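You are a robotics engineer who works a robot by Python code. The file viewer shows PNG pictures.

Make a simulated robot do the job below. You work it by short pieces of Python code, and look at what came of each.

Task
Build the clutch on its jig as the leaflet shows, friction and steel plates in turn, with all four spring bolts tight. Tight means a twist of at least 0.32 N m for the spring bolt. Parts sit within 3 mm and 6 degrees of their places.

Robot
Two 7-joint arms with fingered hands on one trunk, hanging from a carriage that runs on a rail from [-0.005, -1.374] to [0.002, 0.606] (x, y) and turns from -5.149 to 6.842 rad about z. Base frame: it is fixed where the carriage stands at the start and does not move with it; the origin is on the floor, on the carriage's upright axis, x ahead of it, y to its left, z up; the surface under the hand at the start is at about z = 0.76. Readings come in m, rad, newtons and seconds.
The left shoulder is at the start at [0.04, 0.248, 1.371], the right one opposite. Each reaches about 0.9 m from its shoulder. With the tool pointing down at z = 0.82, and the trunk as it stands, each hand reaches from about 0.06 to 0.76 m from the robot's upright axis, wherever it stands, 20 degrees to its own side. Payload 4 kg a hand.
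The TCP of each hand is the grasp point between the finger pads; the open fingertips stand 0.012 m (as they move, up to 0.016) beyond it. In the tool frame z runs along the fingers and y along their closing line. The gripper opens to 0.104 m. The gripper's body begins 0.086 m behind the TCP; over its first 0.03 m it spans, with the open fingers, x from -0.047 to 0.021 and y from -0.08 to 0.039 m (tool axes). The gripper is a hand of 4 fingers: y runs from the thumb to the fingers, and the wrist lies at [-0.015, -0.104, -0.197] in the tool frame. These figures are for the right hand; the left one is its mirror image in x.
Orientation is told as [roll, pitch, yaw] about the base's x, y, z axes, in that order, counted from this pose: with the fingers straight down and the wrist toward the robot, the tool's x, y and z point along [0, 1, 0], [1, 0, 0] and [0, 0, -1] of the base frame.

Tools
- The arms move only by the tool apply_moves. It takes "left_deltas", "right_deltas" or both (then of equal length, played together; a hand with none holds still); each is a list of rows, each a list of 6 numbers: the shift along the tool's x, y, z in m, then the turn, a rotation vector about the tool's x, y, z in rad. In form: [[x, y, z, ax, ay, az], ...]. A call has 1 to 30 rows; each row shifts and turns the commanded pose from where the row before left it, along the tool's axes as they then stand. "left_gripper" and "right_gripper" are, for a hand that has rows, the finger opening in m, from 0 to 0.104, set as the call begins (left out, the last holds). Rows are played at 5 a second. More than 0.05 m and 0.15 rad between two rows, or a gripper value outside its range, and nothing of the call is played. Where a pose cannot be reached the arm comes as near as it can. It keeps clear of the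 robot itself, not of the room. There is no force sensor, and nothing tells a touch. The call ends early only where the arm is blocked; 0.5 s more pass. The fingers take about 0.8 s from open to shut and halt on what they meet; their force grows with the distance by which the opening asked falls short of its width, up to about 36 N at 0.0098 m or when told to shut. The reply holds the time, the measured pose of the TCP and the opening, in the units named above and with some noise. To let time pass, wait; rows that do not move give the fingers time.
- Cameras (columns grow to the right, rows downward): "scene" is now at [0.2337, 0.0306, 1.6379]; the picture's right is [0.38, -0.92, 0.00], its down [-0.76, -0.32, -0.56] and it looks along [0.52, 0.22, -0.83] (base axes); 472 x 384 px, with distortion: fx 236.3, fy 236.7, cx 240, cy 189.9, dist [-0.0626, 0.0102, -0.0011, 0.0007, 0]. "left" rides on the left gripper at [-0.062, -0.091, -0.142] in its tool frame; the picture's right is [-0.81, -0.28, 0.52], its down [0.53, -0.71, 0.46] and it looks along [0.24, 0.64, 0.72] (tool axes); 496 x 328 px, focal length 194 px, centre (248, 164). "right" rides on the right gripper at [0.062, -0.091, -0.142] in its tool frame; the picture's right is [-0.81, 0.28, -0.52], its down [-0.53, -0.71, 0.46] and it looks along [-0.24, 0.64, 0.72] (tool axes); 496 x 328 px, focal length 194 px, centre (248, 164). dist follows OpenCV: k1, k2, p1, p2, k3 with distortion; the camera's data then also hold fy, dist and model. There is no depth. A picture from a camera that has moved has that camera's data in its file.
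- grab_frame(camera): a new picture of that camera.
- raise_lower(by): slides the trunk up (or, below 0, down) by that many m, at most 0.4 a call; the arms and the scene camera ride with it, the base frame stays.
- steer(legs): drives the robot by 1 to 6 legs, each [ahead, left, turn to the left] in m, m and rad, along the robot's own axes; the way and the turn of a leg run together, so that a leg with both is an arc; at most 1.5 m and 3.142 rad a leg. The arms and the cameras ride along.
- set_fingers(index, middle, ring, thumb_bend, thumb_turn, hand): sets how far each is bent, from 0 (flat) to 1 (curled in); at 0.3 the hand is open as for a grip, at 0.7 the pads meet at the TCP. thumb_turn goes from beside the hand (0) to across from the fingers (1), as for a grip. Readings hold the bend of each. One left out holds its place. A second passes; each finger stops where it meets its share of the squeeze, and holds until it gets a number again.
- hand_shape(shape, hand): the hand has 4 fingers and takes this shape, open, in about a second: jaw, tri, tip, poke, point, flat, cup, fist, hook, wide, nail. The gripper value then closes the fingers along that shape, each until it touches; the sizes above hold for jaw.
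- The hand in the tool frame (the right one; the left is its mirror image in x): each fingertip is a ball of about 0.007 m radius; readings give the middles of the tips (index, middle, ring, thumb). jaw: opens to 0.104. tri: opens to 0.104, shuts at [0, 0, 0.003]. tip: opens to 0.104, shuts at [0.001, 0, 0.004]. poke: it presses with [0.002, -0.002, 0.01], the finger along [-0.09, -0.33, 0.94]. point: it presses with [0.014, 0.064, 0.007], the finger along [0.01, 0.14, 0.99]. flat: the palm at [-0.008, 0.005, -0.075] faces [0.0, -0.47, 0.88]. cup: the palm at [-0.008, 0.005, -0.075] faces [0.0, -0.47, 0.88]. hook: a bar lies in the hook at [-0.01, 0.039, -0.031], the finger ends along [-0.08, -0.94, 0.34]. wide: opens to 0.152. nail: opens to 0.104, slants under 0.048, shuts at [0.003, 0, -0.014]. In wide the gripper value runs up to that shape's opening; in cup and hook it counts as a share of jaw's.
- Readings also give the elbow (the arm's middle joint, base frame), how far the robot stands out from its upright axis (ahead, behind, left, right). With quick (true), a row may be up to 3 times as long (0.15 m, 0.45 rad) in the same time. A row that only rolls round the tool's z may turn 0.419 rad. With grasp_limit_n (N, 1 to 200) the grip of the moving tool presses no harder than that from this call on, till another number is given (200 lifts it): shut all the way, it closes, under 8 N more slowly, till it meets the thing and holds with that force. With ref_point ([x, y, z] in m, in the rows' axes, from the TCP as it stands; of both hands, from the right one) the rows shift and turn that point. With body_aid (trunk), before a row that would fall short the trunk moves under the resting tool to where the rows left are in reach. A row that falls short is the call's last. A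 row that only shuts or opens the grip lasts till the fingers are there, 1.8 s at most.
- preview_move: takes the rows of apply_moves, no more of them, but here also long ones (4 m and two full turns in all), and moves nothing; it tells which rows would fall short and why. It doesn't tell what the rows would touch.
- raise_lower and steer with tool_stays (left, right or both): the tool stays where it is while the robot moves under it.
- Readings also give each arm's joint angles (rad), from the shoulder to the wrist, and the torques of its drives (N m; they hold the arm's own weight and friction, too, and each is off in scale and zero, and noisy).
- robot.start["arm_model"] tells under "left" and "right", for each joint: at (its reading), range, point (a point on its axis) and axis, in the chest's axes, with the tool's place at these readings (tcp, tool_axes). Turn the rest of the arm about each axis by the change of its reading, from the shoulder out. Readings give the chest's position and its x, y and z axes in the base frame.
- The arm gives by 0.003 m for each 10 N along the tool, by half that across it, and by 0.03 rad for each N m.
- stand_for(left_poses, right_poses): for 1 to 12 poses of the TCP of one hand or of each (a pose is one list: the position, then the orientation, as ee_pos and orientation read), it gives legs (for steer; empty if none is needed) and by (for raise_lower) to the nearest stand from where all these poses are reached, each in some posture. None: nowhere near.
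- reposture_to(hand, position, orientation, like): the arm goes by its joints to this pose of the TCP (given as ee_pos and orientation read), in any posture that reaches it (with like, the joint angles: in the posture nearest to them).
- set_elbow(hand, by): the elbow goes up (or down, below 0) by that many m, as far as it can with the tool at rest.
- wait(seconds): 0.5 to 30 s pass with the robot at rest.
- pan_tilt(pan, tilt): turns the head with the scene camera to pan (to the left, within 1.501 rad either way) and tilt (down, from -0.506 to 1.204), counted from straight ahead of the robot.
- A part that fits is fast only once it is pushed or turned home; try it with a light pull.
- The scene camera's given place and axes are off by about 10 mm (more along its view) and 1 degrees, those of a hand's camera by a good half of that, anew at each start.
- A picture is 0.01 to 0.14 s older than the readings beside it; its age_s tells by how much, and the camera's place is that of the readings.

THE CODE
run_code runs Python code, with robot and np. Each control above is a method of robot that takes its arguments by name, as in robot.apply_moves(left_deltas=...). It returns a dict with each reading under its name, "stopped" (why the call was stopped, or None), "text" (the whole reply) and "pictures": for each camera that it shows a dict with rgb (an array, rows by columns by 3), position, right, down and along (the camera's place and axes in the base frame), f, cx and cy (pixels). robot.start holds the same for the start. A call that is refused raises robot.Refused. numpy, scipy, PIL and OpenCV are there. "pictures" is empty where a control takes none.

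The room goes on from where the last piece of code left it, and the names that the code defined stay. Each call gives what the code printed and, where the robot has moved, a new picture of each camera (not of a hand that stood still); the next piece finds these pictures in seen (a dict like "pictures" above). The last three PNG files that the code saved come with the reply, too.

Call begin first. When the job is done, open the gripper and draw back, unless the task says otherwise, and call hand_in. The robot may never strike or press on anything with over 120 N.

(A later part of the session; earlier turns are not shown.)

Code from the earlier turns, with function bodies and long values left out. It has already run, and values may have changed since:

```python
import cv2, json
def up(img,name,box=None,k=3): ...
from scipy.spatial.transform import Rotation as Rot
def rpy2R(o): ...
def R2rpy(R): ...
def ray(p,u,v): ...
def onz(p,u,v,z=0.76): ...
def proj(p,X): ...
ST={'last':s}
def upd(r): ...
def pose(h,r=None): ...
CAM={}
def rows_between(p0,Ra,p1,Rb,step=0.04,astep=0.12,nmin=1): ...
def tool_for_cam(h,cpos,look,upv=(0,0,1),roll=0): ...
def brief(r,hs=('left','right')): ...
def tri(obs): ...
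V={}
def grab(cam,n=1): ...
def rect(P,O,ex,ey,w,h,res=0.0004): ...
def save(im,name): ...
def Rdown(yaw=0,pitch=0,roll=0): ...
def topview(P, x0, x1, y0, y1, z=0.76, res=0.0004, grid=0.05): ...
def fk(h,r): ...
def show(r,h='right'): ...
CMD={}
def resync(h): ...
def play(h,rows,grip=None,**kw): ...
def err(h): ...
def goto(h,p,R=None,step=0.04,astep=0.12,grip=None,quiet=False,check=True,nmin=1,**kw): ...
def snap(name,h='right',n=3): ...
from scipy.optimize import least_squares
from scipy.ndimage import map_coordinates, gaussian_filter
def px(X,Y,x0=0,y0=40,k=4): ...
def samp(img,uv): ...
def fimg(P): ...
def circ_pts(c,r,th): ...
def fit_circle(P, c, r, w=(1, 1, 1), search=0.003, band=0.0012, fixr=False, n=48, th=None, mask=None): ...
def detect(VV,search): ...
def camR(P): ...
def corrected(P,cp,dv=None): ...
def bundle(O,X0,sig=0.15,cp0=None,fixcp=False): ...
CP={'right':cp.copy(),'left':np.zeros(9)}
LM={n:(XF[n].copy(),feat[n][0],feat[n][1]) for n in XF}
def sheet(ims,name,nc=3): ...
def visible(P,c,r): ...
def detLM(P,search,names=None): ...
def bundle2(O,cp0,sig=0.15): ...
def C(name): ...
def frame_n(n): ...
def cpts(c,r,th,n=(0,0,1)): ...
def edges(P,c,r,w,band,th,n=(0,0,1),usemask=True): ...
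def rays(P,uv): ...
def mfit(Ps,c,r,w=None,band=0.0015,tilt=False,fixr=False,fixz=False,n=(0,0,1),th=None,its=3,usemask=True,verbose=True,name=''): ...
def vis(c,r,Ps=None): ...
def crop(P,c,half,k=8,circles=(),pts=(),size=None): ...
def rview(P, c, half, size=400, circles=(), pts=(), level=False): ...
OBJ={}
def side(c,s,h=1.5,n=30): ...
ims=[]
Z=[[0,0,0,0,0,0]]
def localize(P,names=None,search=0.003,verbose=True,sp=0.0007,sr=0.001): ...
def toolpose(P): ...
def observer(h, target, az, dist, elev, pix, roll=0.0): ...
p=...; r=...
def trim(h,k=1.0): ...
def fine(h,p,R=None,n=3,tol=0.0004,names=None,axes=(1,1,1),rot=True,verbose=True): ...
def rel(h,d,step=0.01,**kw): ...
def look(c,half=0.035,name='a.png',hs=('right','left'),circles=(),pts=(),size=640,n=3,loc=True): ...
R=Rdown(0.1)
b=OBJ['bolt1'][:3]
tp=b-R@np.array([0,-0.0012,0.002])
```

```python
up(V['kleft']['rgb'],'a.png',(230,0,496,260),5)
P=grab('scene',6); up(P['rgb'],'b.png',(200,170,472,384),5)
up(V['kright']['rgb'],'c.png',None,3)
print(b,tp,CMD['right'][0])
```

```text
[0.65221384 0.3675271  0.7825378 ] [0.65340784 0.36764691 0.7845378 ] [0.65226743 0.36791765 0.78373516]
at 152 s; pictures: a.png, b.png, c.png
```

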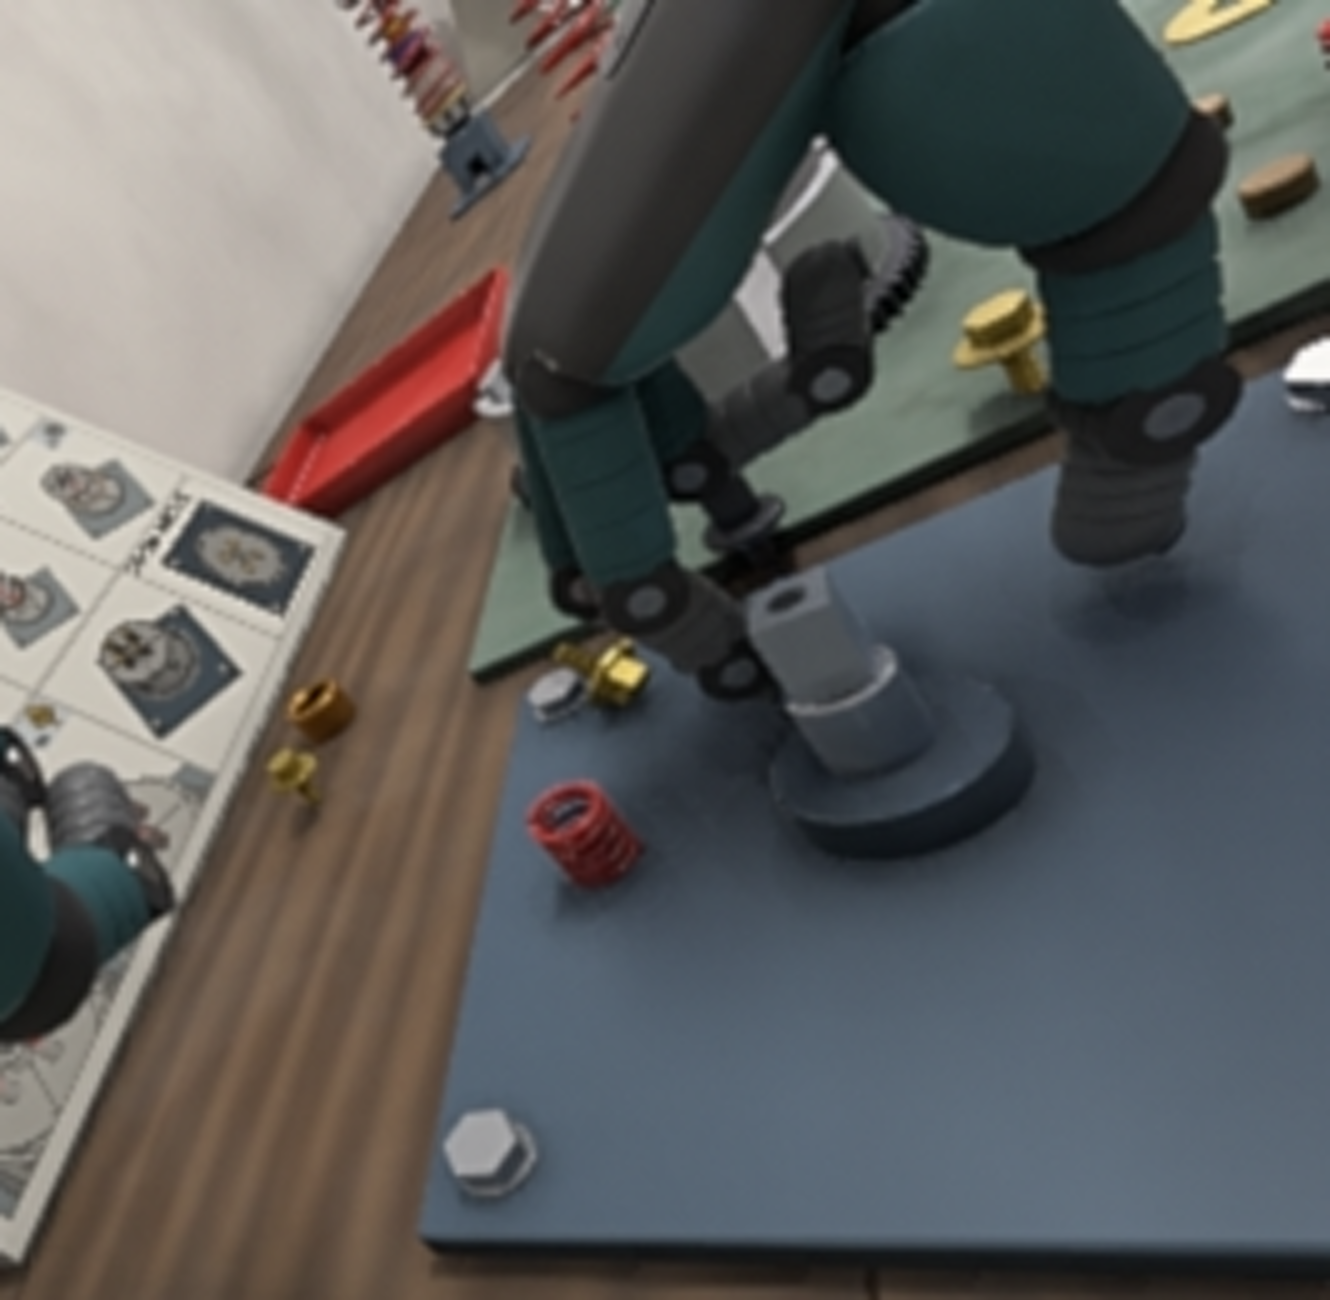

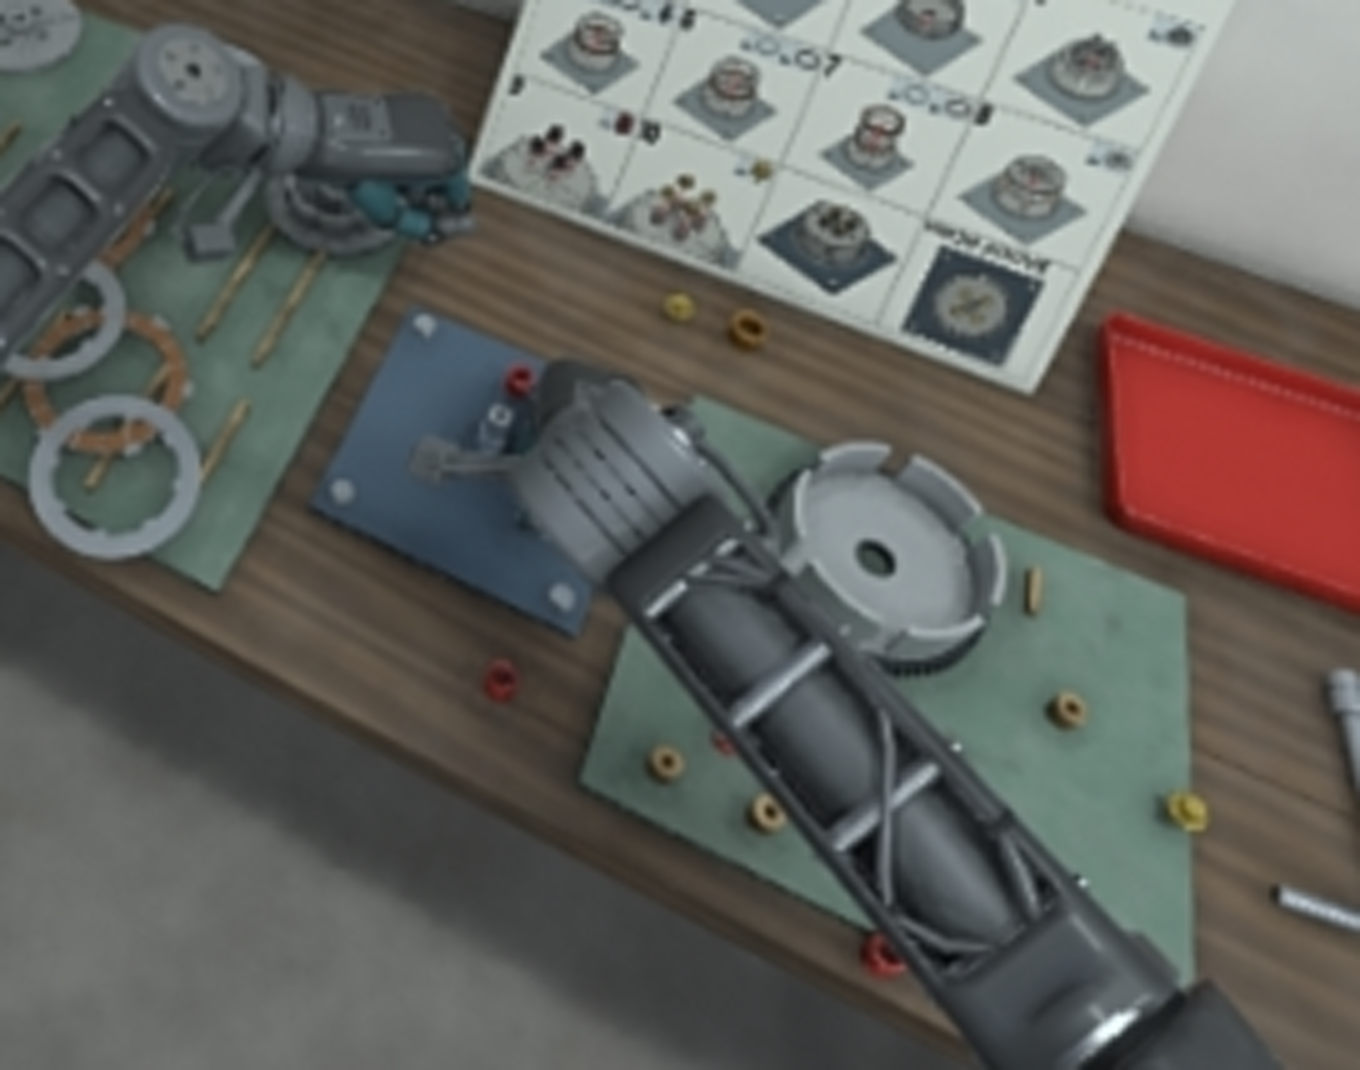

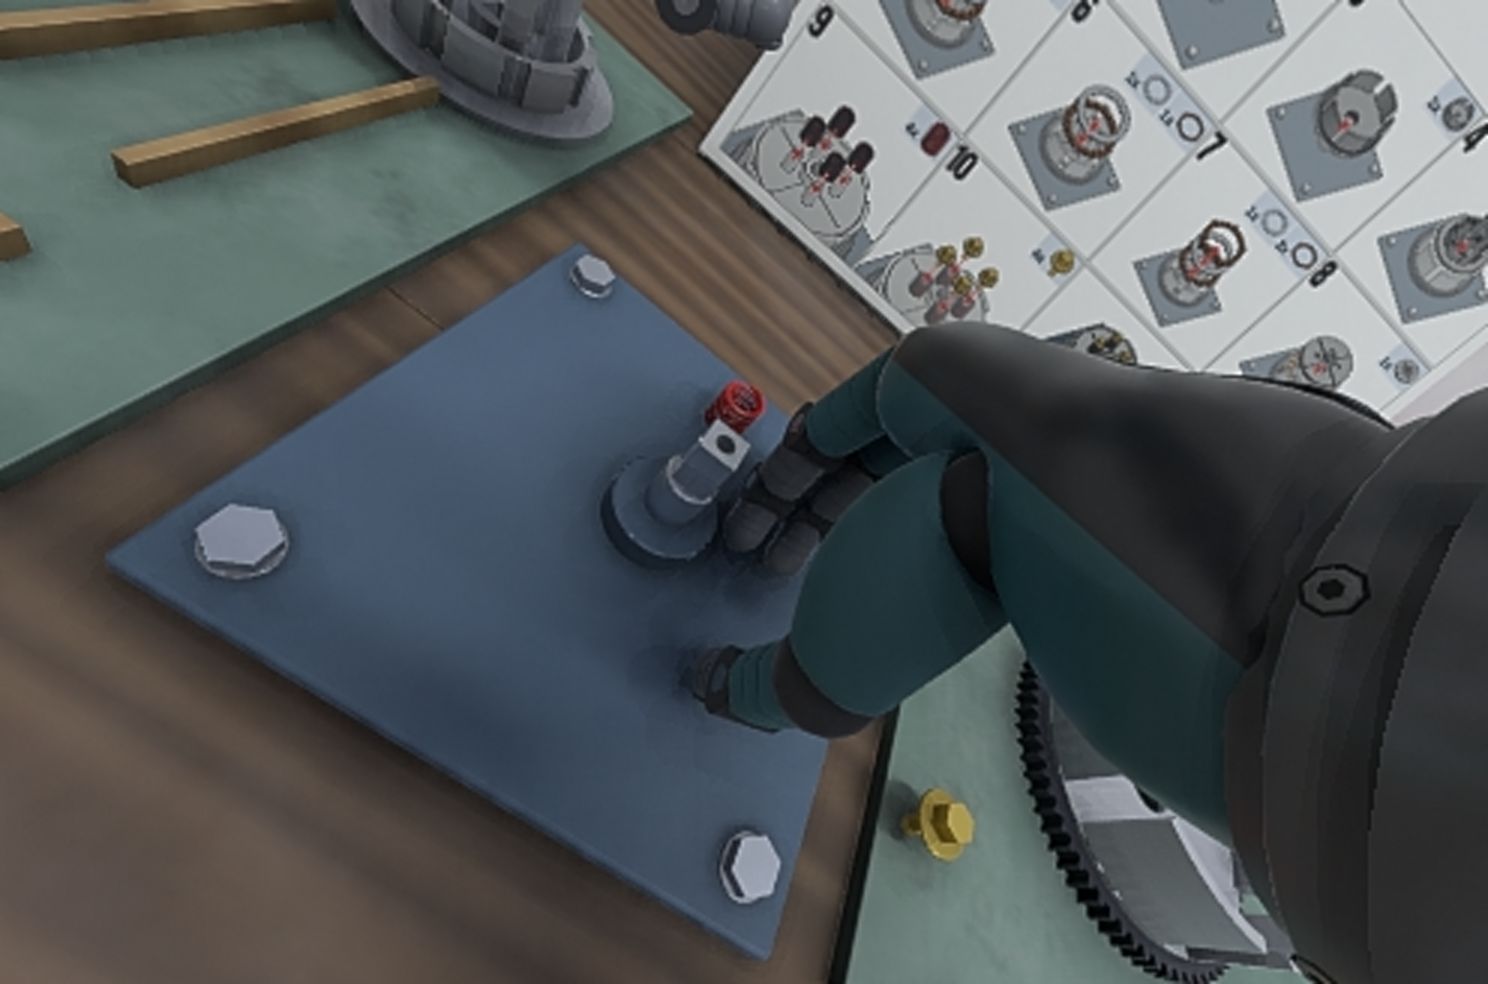

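```python
LOG=[]
_snap=snap
def snap(name,h='right',n=3):
    P=grab(h,n); P['hand']=h
    if h in CMD: P['cmd']=CMD[h]; P['rd']=ST['last']
    V[name]=P; LOG.append({k:v for k,v in P.items() if k!='f32'}); return P
rel('right',[0,0,0.06],0.01)
goto('right',[0.70,0.27,0.86],Rdown(0.1))
Q=look([0.725,0.345,0.775],0.03)
```

```text
t=153.7 right [0.6546, 0.3667, 0.8423] [0.003, -0.004, 0.096] gap 0.0336 err mm [ 2.3 -1.2 -1.4] mrad [ 5.  6. -6.]
t=154.8 right [0.7032, 0.2707, 0.8587] [0.005, 0.008, 0.099] gap 0.0336 err mm [ 3.2  0.7 -1.3] mrad [ 4.  8. -1.]
at 155 s; pictures: scene, right, a.png
```

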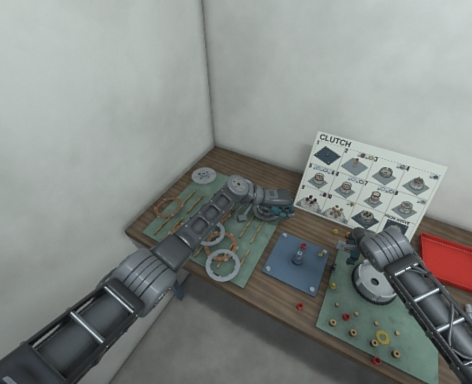

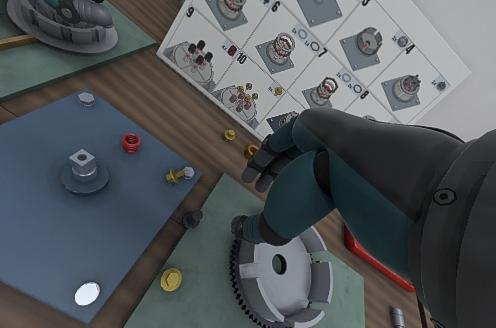

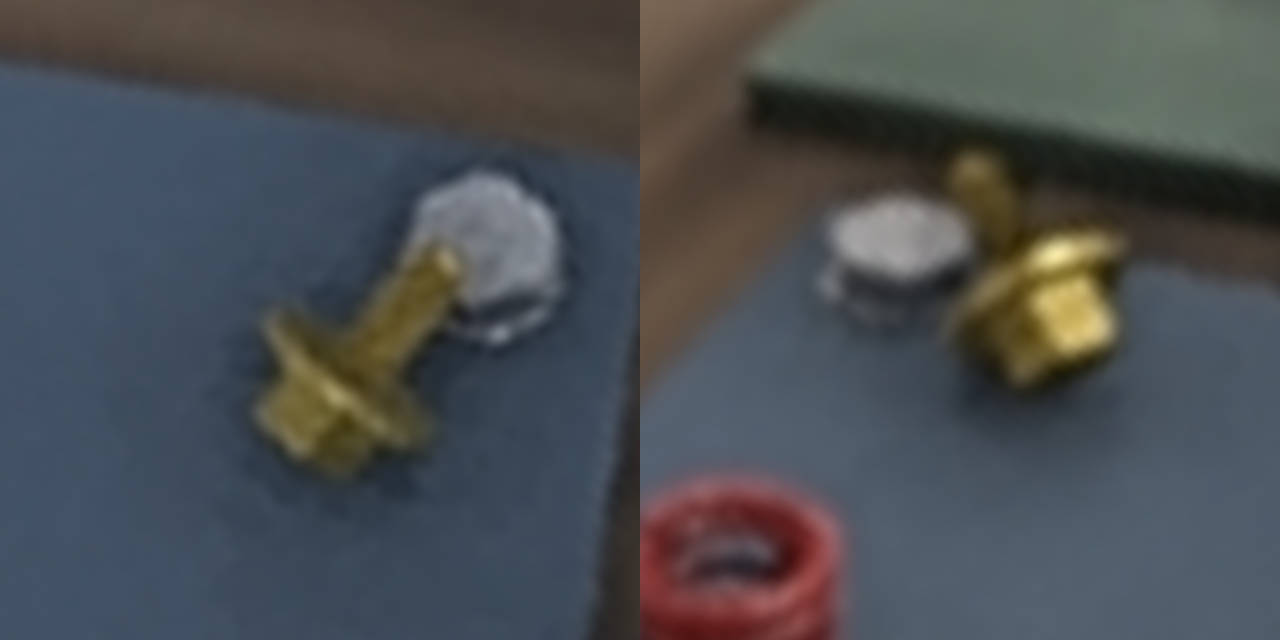

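```python
trim('right',0.8)
pL,RL=observer('left',[0.69,0.40,0.80],1.85,0.27,0.6,(400,130),0.5); print(pL)
goto('left',pL,RL)
R=Rdown(1.1); c=np.array([0.7205,0.4016,0.780])
tp=c-R@np.array([0,-0.0013,0.003])
rel('right',[0,0,0.02])
goto('right',tp+[0,0,0.09],R,grip=0.036)
goto('right',tp+[0,0,0.04],R,step=0.015)
ims=[]
for dz in (0.04,0.025):
    rel('right',[0,0,tp[2]+dz-toolpose(snap('t','right',1))[0][2]]) if dz<0.04 else None
    P=fine('right',tp+[0,0,dz],R,n=2,names=('jFL','jBL','jFR','shaft'))
    ims+=[rview(C(P),c,0.04,500),rview(localize(snap('kl','left',2),verbose=False),c+[0,0,0.01],0.04,500)]
sheet(ims,'a.png',2)
```

```text
[0.77620234 0.5418621  0.87955509]
t=155.7 left [0.776, 0.5392, 0.8802] [0.157, -0.489, -0.995] gap 0.0961 err mm [-0.2 -2.7  0.6] mrad [-1. -2. -5.]
t=156.5 right [0.7015, 0.2695, 0.8797] [0.005, 0.006, 0.099] gap 0.0336 err mm [-1.1 -1.1  0.7] mrad [ 1. -0. -0.]
Traceback (most recent call last):
  File "code31", line 8, in <module>
    goto('right',tp+[0,0,0.09],R,grip=0.036)
    ~~~~^^^^^^^^^^^^^^^^^^^^^^^^^^^^^^^^^^^^
  File "code13", line 30, in goto
    raise RuntimeError(pv['text'])
RuntimeError: right hand would fall short: row 9 (row 9: the arm is stretched; short by 0.006 m and 0.035 rad; the last pose is in reach with the trunk moved by -0.05 m; with body_aid the robot looks for a place from which the rows are in reach)
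right fingertips at the last pose, as now bent (base frame): [[0.723, 0.427, 0.869], [0.739, 0.419, 0.869], [0.739, 0.384, 0.928], [0.708, 0.38, 0.87]]
at 157 s; pictures: scene, right, left
```

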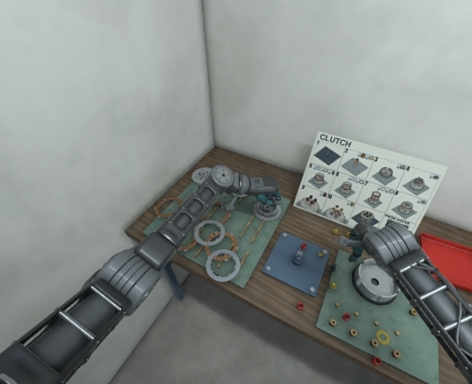

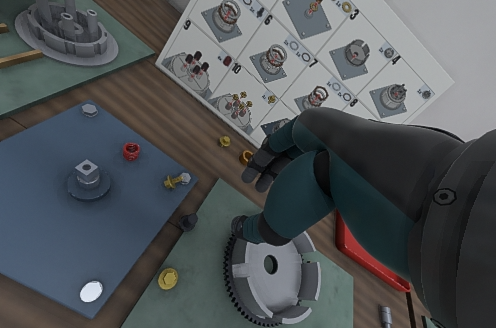

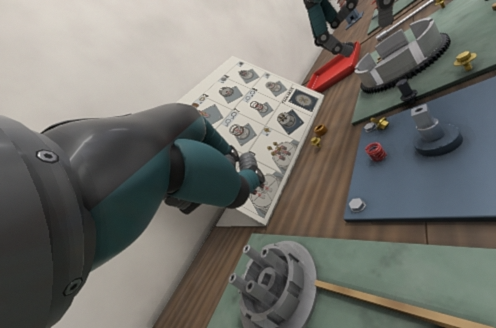

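```python
def status():
    r=ST['last']; print('robot',r['robot x, y, heading'],'chest',r['chest position'],'out',r['stands out'],'elbows',r['left_elbow'],r['right_elbow'],'stopped',r['stopped'])
def rebase():
    for h in ('left','right'): resync(h)
r=upd(robot.steer(legs=[[0,0.1,0]],tool_stays='both')); brief(r); status()
r=upd(robot.raise_lower(by=-0.07,tool_stays='both')); brief(r); status(); rebase()
goto('right',tp+[0,0,0.09],R,grip=0.036); trim('right',0.5)
goto('right',tp+[0,0,0.04],R,step=0.015)
ims=[]
for dz in (0.04,0.025):
    if dz<0.04: rel('right',[0,0,-0.015],0.005)
    P=fine('right',tp+[0,0,dz],R,n=2,names=('jFL','jBL','jFR','shaft'))
    ims+=[rview(C(P),c,0.04,500),rview(localize(snap('kl','left',2),verbose=False),c+[0,0,0.01],0.04,500)]
sheet(ims,'a.png',2)
```

```text
t=159.5 left: [0.776, 0.539, 0.8782] [0.158, -0.489, -0.992] gap 0.0961 | right: [0.7019, 0.2685, 0.8799] [0.004, 0.009, 0.099] gap 0.0336 stopped: None
robot [0.0007, 0.447, 0.004] chest [0.0013, 0.4491, 1.1895] out [0.805, 0.094, 0.353, 0.485] elbows [0.3104, 0.7371, 1.0127] [0.3062, 0.0449, 1.0838] stopped None
t=161.2 left: [0.776, 0.5388, 0.8808] [0.16, -0.489, -0.992] gap 0.0961 | right: [0.7012, 0.2688, 0.8808] [0.004, 0.007, 0.099] gap 0.0336 stopped: None
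robot [0.0006, 0.4471, 0.004] chest [0.0006, 0.4506, 1.1205] out [0.805, 0.094, 0.37, 0.491] elbows [0.3191, 0.7499, 0.9581] [0.3171, 0.04, 1.0403] stopped None
t=163.5 right [0.7204, 0.4021, 0.8719] [0.003, 0.0, 1.095] gap 0.0354 err mm [-0.7 -0.7 -1.1] mrad [ 1.  3. -5.]
t=164.7 right [0.7214, 0.4038, 0.8208] [0.003, -0.001, 1.105] gap 0.0354 err mm [ 0.3  1.  -2.2] mrad [2. 2. 5.]
fine right err [ 1.3 -2.2  1.5] [-2. -2. -5.] lm 3
fine right err [-0.2  1.1 -0.6] [5. 1. 5.] lm 3
fine right err [ 0.4  0.1 -0.4] [-2. -1. -4.] lm 3
t=166.8 right [0.7212, 0.4004, 0.8079] [0.003, -0.001, 1.103] gap 0.0354 err mm [-1.  -1.3 -0.8] mrad [-1.  3.  3.]
fine right err [ 0.2  0.5 -0.2] [-2. -1. -5.] lm 3
fine right err [-0.5 -0.3 -0.2] [-1. -1.  2.] lm 3
fine right err [-0.8 -0.2  0.3] [-1. -0.  3.] lm 3
at 168 s; pictures: scene, right, a.png
```

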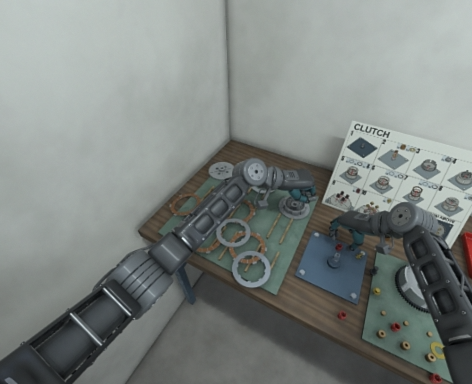

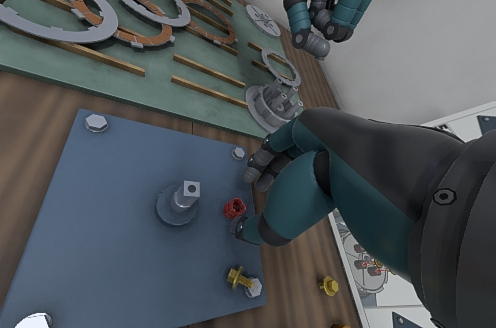

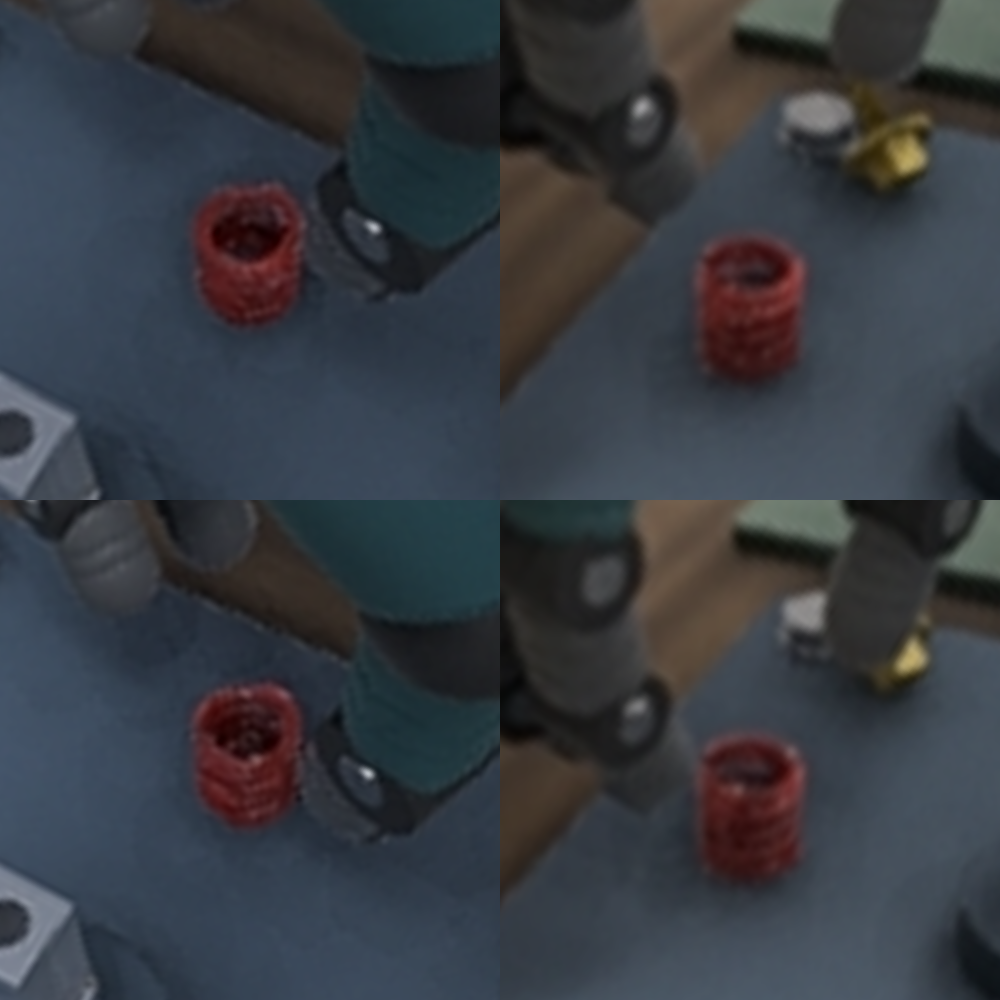

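```python
def fine(h,p,R=None,n=3,tol=0.0004,names=None,axes=(1,1,1),rot=True,verbose=True,gain=0.7):
    p=np.array(p,float); out=[]
    for i in range(n+1):
        P=snap('t'+h,h,2); localize(P,names,verbose=False); q,Rq=toolpose(P)
        if P['nlm']<2: q=0.5*(q+pose(h)[0])
        e=(p-q)*np.array(axes); a=np.zeros(3) if (R is None or not rot) else Rot.from_matrix(R@Rq.T).as_rotvec()
        out.append(f"{(e*1000).round(1)} {(a*1000).round(0)} lm{P['nlm']}")
        if (np.abs(e).max()<tol and np.abs(a).max()<0.008) or i==n: break
        assert np.abs(e).max()<0.008 and np.abs(a).max()<0.05, out
        if np.abs(a).max()<0.006: a=a*0
        goto(h,CMD[h][0]+e*gain,Rot.from_rotvec(a*0.6).as_matrix()@CMD[h][1],quiet=True,check=False)
    if verbose: print('fine',h,' -> '.join(out))
    return P
def gripto(h,g,lim=None,n=1):
    kw={} if lim is None else dict(grasp_limit_n=lim)
    r=play(h,Z*n,grip=g,**kw); print(f"t={r['time_s']} grip {h} {g} -> gap {r[h+'_finger_gap']} tips {r[h+'_fingertips']}"); return r
JN=('jFL','jBL','jFR','shaft')
ims=[]
def two(c,half=0.035,size=500,hs=('right','left'),names=None,**kw):
    Q={}
    for h in hs:
        P=snap('k'+h,h,2); Q[h]=localize(P,names,verbose=False); ims.append(rview(Q[h],c,half,size,**kw))
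    return Q
rel('right',[0,0,-0.025],0.005)
P=fine('right',tp,R,n=2,names=JN)
two(c,names=JN)
gripto('right',0.0,6)
two(c,names=JN)
rel('right',[0,0,0.03],0.006)
two(c+[0,0,0.03],names=JN)
sheet(ims,'a.png',2)
```

```text
t=169.3 right [0.7224, 0.4029, 0.7807] [0.005, 0.001, 1.096] gap 0.0354 err mm [ 0.5  1.  -2.6] mrad [ 0.  8. -1.]
fine right [ 0.  -0.7  0.8] [-2. -2.  3.] lm2 -> [-0.2  0.3  0.5] [-1. -2.  4.] lm2 -> [-0.1  0.3 -0.4] [-1. -3.  5.] lm2
t=171.9 grip right 0.0 -> gap 0.0083 tips [[0.0091, 0.0082, 0.0046], [-0.0084, 0.0112, 0.0043], [-0.0252, -0.0068, -0.0568], [0.0, -0.0141, 0.0031]]
t=173.5 right [0.7224, 0.4006, 0.8128] [0.003, 0.001, 1.094] gap 0.0076 err mm [ 0.7 -1.  -1.4] mrad [-0.  6. -3.]
at 174 s; pictures: scene, right, a.png
```

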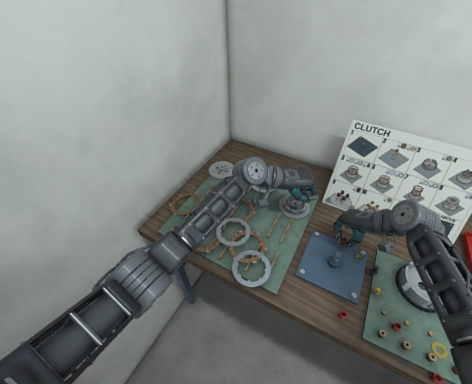

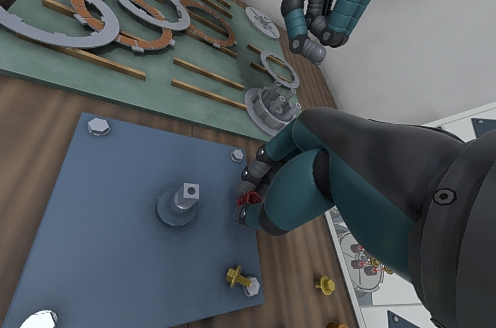

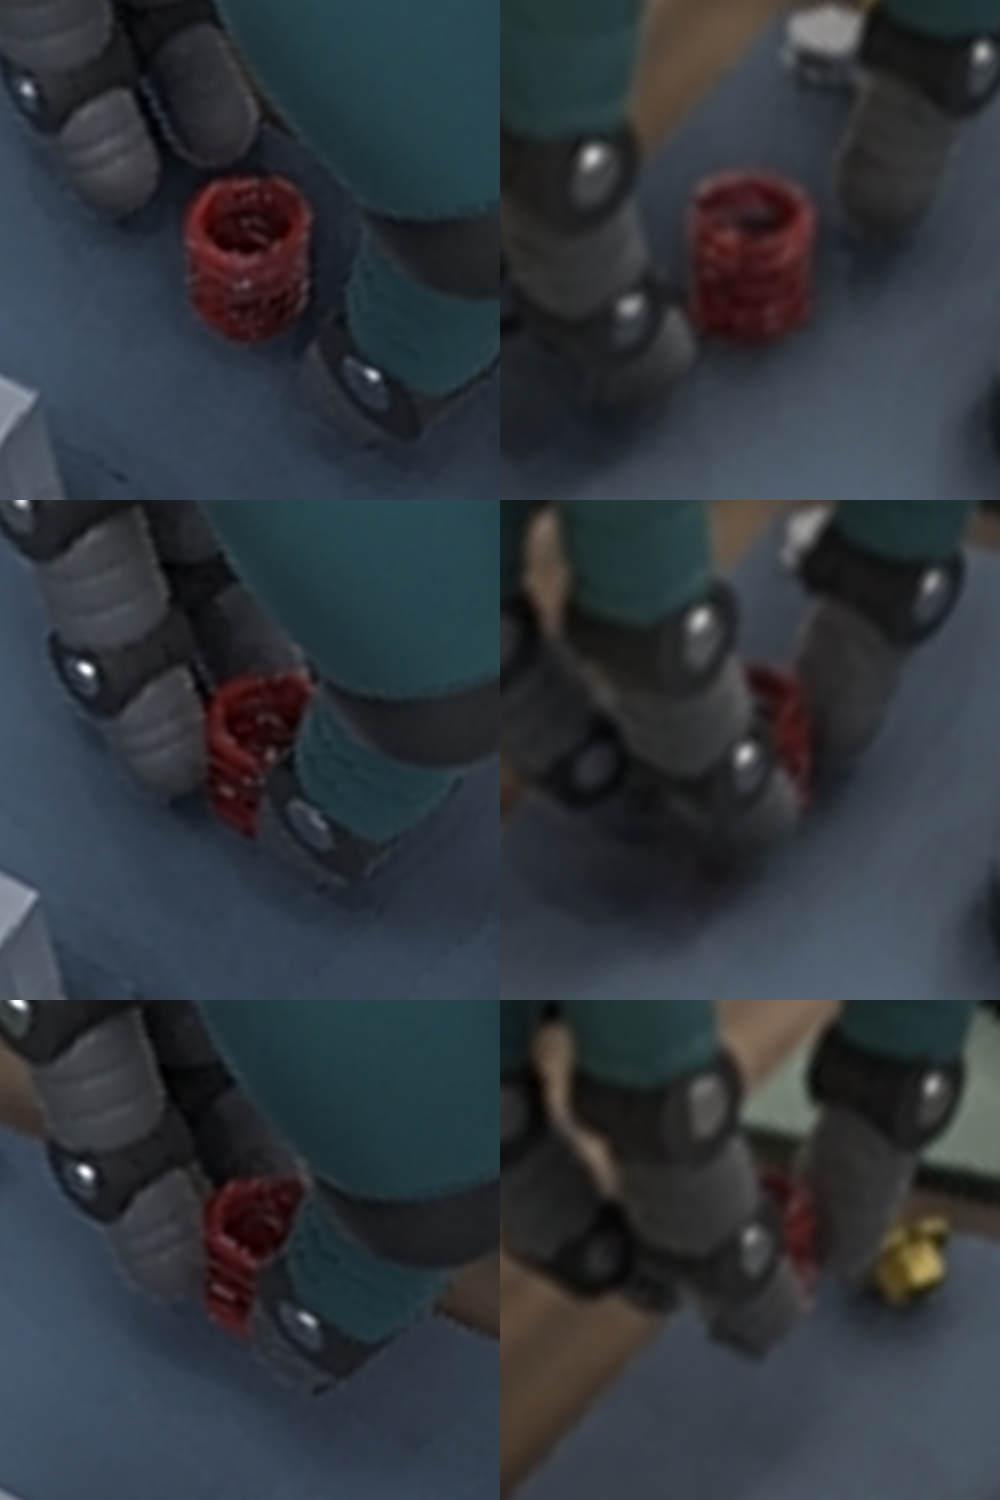

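```python
rel('right',[0,0,0.05],0.015)
R=Rdown(0.3)
goto('right',[0.535,0.435,0.865],R)
goto('right',[0.535,0.435,0.79],R,step=0.015)
fine('right',[0.535,0.435,0.79],R,n=2,names=JN+('jBR',))
rel('right',[0,0,-0.0148],0.004)
ims=[]; c=np.array([0.534,0.435,0.772]); two(c,hs=('right',))
gripto('right',0.034)
two(c,hs=('right',))
rel('right',[0,0,0.04],0.008); two(c,hs=('right',))
rel('right',[0,0,0.04],0.02)
sheet(ims,'a.png',3)
```

```text
t=174.7 right [0.722, 0.4009, 0.8625] [0.003, 0.001, 1.096] gap 0.0076 err mm [ 0.3 -0.7 -1.7] mrad [-1.  6. -1.]
t=176.8 right [0.5343, 0.4362, 0.8637] [-0.003, -0.004, 0.303] gap 0.0075 err mm [-0.7  1.2 -1.3] mrad [-2. -5.  3.]
t=178.1 right [0.5351, 0.4363, 0.7892] [-0.003, -0.002, 0.304] gap 0.0069 err mm [ 0.1  1.3 -0.8] mrad [-2. -3.  4.]
fine right [ 0.5 -1.2  1.1] [ 2.  1. -6.] lm1 -> [-0.2  0.5  0.9] [ 1.  3. -4.] lm1 -> [ 0.6 -0.3 -0.1] [ 1.  3. -3.] lm1
t=180.1 right [0.5351, 0.4339, 0.7757] [-0.003, -0.004, 0.304] gap 0.0069 err mm [-0.1 -0.6 -0.9] mrad [-2. -5.  4.]
t=181.3 grip right 0.034 -> gap 0.0328 tips [[0.009, 0.0246, 0.0037], [-0.0091, 0.0242, 0.0039], [-0.0255, -0.0067, -0.0573], [-0.0005, -0.0264, 0.0034]]
t=182.7 right [0.5362, 0.4331, 0.8148] [-0.003, -0.004, 0.304] gap 0.0332 err mm [ 1.  -1.4 -1.8] mrad [-2. -5.  4.]
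t=183.6 right [0.535, 0.4352, 0.8562] [-0.003, -0.004, 0.304] gap 0.0333 err mm [-0.2  0.7 -0.4] mrad [-2. -5.  4.]
at 184 s; pictures: scene, right, a.png
```

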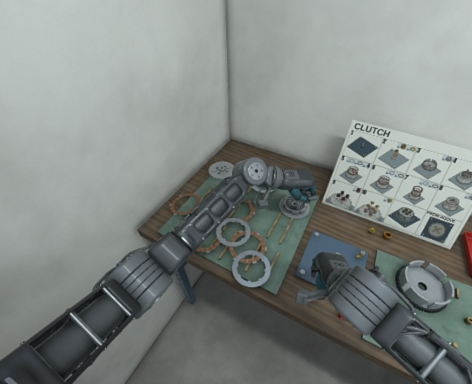

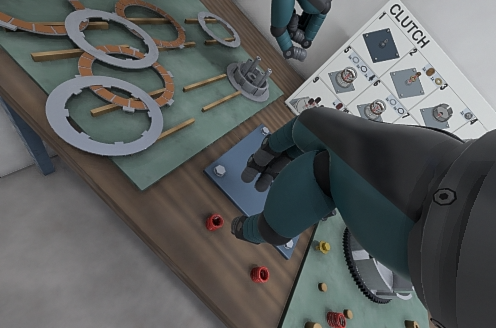

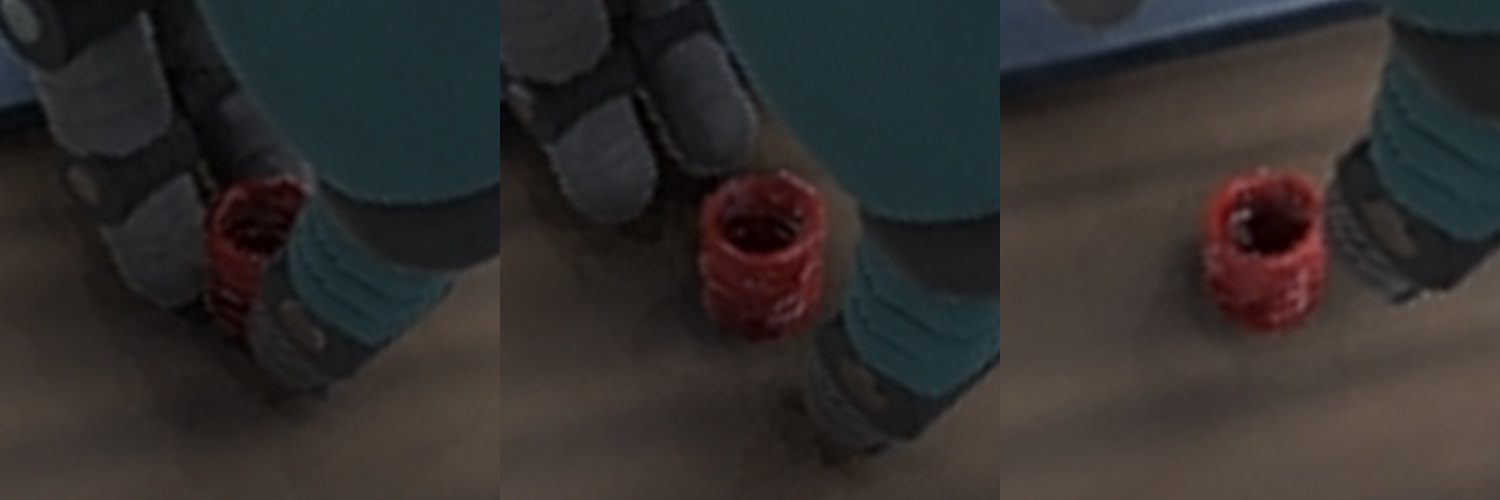

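```python
def vcam(P,c,half,size):
    c=np.array(c,float); o=P['position']; a=c-o; d=np.linalg.norm(a); a=a/d
    r_=np.cross(a,[0,0,1.]); r_/=np.linalg.norm(r_)
    return dict(position=o,right=r_,down=np.cross(a,r_),along=a,f=d*size/(2*half),cx=size/2-0.5,cy=size/2-0.5)
def yellow(im):
    im=im.astype(float); return (0.5*(im[...,0]+im[...,1])-im[...,2])/(im.sum(-1)/3+10)
def cyl_sil(Q,p,u,segs,size,ss=2):
    a,b,n=frame_n(u) if abs(u[0])<0.9 else (None,None,None)
    if a is None:
        n=np.array(u)/np.linalg.norm(u); a=np.cross(n,[0,0,1.]); a/=np.linalg.norm(a); b=np.cross(n,a)
    th=np.linspace(0,2*np.pi,32,endpoint=False); ring=np.outer(np.cos(th),a)+np.outer(np.sin(th),b)
    m=np.zeros((size*ss,size*ss),np.uint8)
    for z0,z1,r_ in segs:
        q=proj(Q,np.vstack([p+n*z0+r_*ring,p+n*z1+r_*ring])); q=((q+0.5)*ss-0.5)*16
        cv2.fillConvexPoly(m,cv2.convexHull(q.round().astype(np.int32)),255,cv2.LINE_AA,4)
    return cv2.resize(m,(size,size),interpolation=cv2.INTER_AREA)/255.
# bolt: origin at flange underside, axis toward the tip
BOLT=[(-0.0015,0,0.0095),(-0.0080,-0.0015,0.0054),(0,0.014,0.003)]
def overlay(im,Q,p,u,segs):
    m=cyl_sil(Q,p,u,segs,im.shape[0]); cs,_=cv2.findContours((m>0.5).astype(np.uint8),cv2.RETR_LIST,cv2.CHAIN_APPROX_NONE)
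    im=im.copy()
    for cc in cs:
        for q in cc[::4,0]: cv2.circle(im,(int(q[0]),int(q[1])),1,(0,255,255),-1)
    return im
def fit_sil(Ps,p,u,segs,score=yellow,lo=0.15,hi=0.45,half=0.022,size=110,wts=None,fixu=False,name=''):
    p=np.array(p,float); u=np.array(u,float)/np.linalg.norm(u)
    Qs=[vcam(P,p,half,size) for P in Ps]
    Ms=[np.clip((score(rview(P,p,half,size))-lo)/(hi-lo),0,1) for P in Ps]
    a=np.cross(u,[0.3,0.5,0.81]); a/=np.linalg.norm(a); b=np.cross(u,a)
    x=np.zeros(5)
    def un(x): 
        v=u+(x[3]*a+x[4]*b)*0.1*(not fixu); return p+x[:3]*0.001,v/np.linalg.norm(v)
    for sg in (5,2):
        def res(x):
            pp,uu=un(x-10)
            return np.concatenate([gaussian_filter((cyl_sil(Q,pp,uu,segs,size)-M)*(1 if wts is None else wts[i]),sg)[::2,::2].ravel() for i,(Q,M) in enumerate(zip(Qs,Ms))])
        x=least_squares(res,x+10,diff_step=0.02,max_nfev=25).x-10
    pp,uu=un(x); print(name,'p',pp.round(4),'u',uu.round(3),'tilt from down deg',np.degrees(np.arccos(-uu[2])).round(1))
    return pp,uu
BV=[]
for p,R in (([0.68,0.30,0.87],Rdown(-0.2)),([0.76,0.30,0.87],Rdown(0.7))):
    goto('right',p,R); BV.append(localize(snap('t','right',3),JN+('peg1','peg2','hold1')))
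BV.append(localize(snap('t','left',3),JN))
pb,ub=fit_sil(BV,[0.722,0.345,0.776],[0.5,-0.65,0.57],BOLT,lo=0.3,hi=0.55)
sheet([overlay(rview(P,pb,0.022,450),vcam(P,pb,0.022,450),pb,ub,BOLT) for P in BV],'a.png')
```

```text
t=185.2 right [0.68, 0.3007, 0.8671] [0.004, 0.004, -0.197] gap 0.0333 err mm [ 0.   0.7 -2.9] mrad [5. 3. 3.]
loc right ['jBL', 'jFR', 'shaft'] dv [-0.6  1.4  0.2  0.2  0.4 -2.8] res px 0.17
t=187.2 right [0.76, 0.3002, 0.8689] [0.0, 0.002, 0.701] gap 0.0333 err mm [-0.   0.2 -1.1] mrad [-1.  2.  1.]
loc right ['jBL', 'shaft'] dv [-1.4  2.   0.5  0.3  0.5  0.3] res px 0.08
loc left ['jBL', 'shaft'] dv [-0.5 -1.8  1.3 -0.2 -0.5 -0.6] res px 0.17
 p [0.7192 0.3404 0.7765] u [ 0.758 -0.46   0.462] tilt from down deg 117.5
at 187 s; pictures: scene, right, a.png
```

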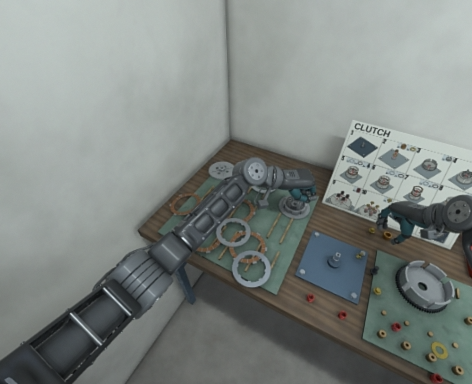

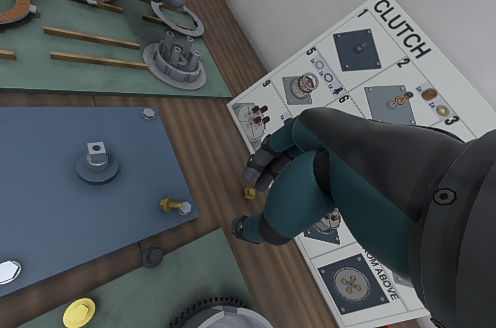

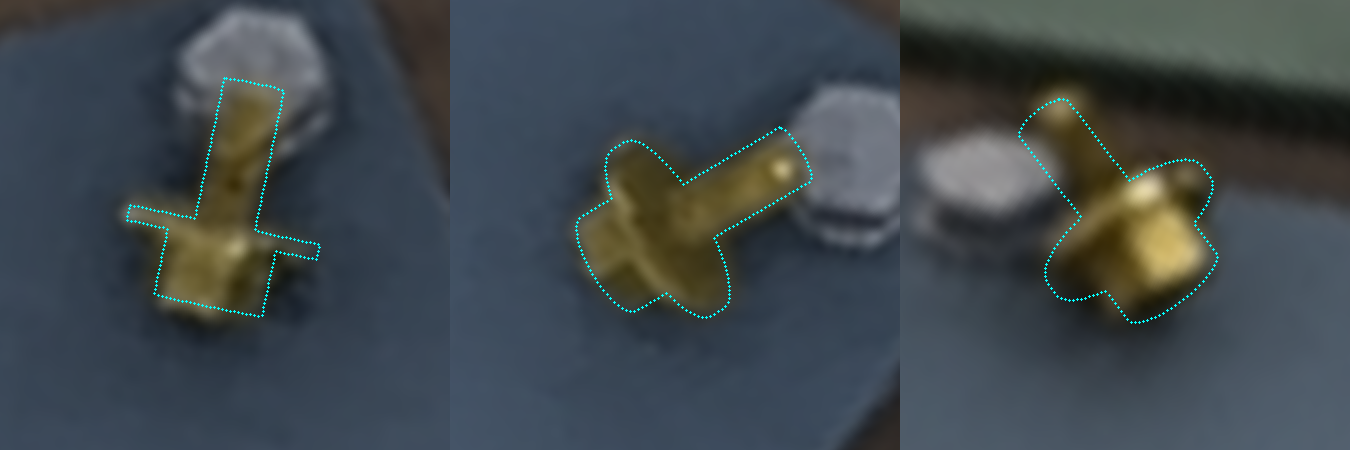

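```python
def handview(Po,p,R,y0=-0.09,y1=0.09,z0=-0.10,z1=0.03,res=0.0003,x=0.0):
    im=rect(Po,p+R@np.array([x,y1,z0]),-R[:,1],R[:,2],y1-y0,z1-z0,res).copy()
    for y in np.arange(-0.08,0.081,0.02):
        u=int((y1-y)/res); cv2.line(im,(u,0),(u,im.shape[0]),(255,255,0) if abs(y)>1e-6 else (255,0,0),1); cv2.putText(im,f'{y*1000:.0f}',(u+2,12),0,0.4,(255,255,0),1)
    for z in np.arange(-0.08,0.021,0.02):
        v=int((z-z0)/res); cv2.line(im,(0,v),(im.shape[1],v),(255,255,0) if abs(z)>1e-6 else (255,0,0),1); cv2.putText(im,f'{z*1000:.0f}',(2,v-2),0,0.4,(255,255,0),1)
    return im
goto('right',[0.66,0.36,0.88],Rdown(0.1))
pL,RL=observer('left',[0.66,0.36,0.92],1.65,0.24,0.15,(390,140),0.6); print(pL,R2rpy(RL))
goto('left',pL,RL); status()
ims=[]
for sh,g in (('tip',0.03),('tri',0.03),('nail',0.045),('nail',0.02),('wide',0.12),('jaw',0.05)):
    upd(robot.hand_shape(shape=sh,hand='right')); r=play('right',Z*2,grip=g)
    Po=C(snap('t','left',2)); p,R=pose('right'); ims.append(handview(Po,p,R))
sheet(ims,'a.png',2)
```

```text
t=188.7 right [0.6599, 0.3578, 0.878] [-0.001, -0.005, 0.101] gap 0.0333 err mm [-0.1 -2.2 -2. ] mrad [-0. -5.  1.]
[0.76639329 0.46748407 0.95261268] [ 0.09625152 -0.95892483 -1.23569444]
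t=190.2 left [0.7646, 0.4673, 0.9517] [0.095, -0.959, -1.235] gap 0.0961 err mm [-1.8 -0.2 -0.9] mrad [-0.  1. -0.]
robot [0.0007, 0.4471, 0.004] chest [0.0014, 0.4497, 1.1168] out [0.793, 0.094, 0.306, 0.459] elbows [0.3333, 0.6973, 0.9784] [0.3257, 0.0696, 1.0296] stopped None
at 209 s; pictures: scene, right, left, a.png
```

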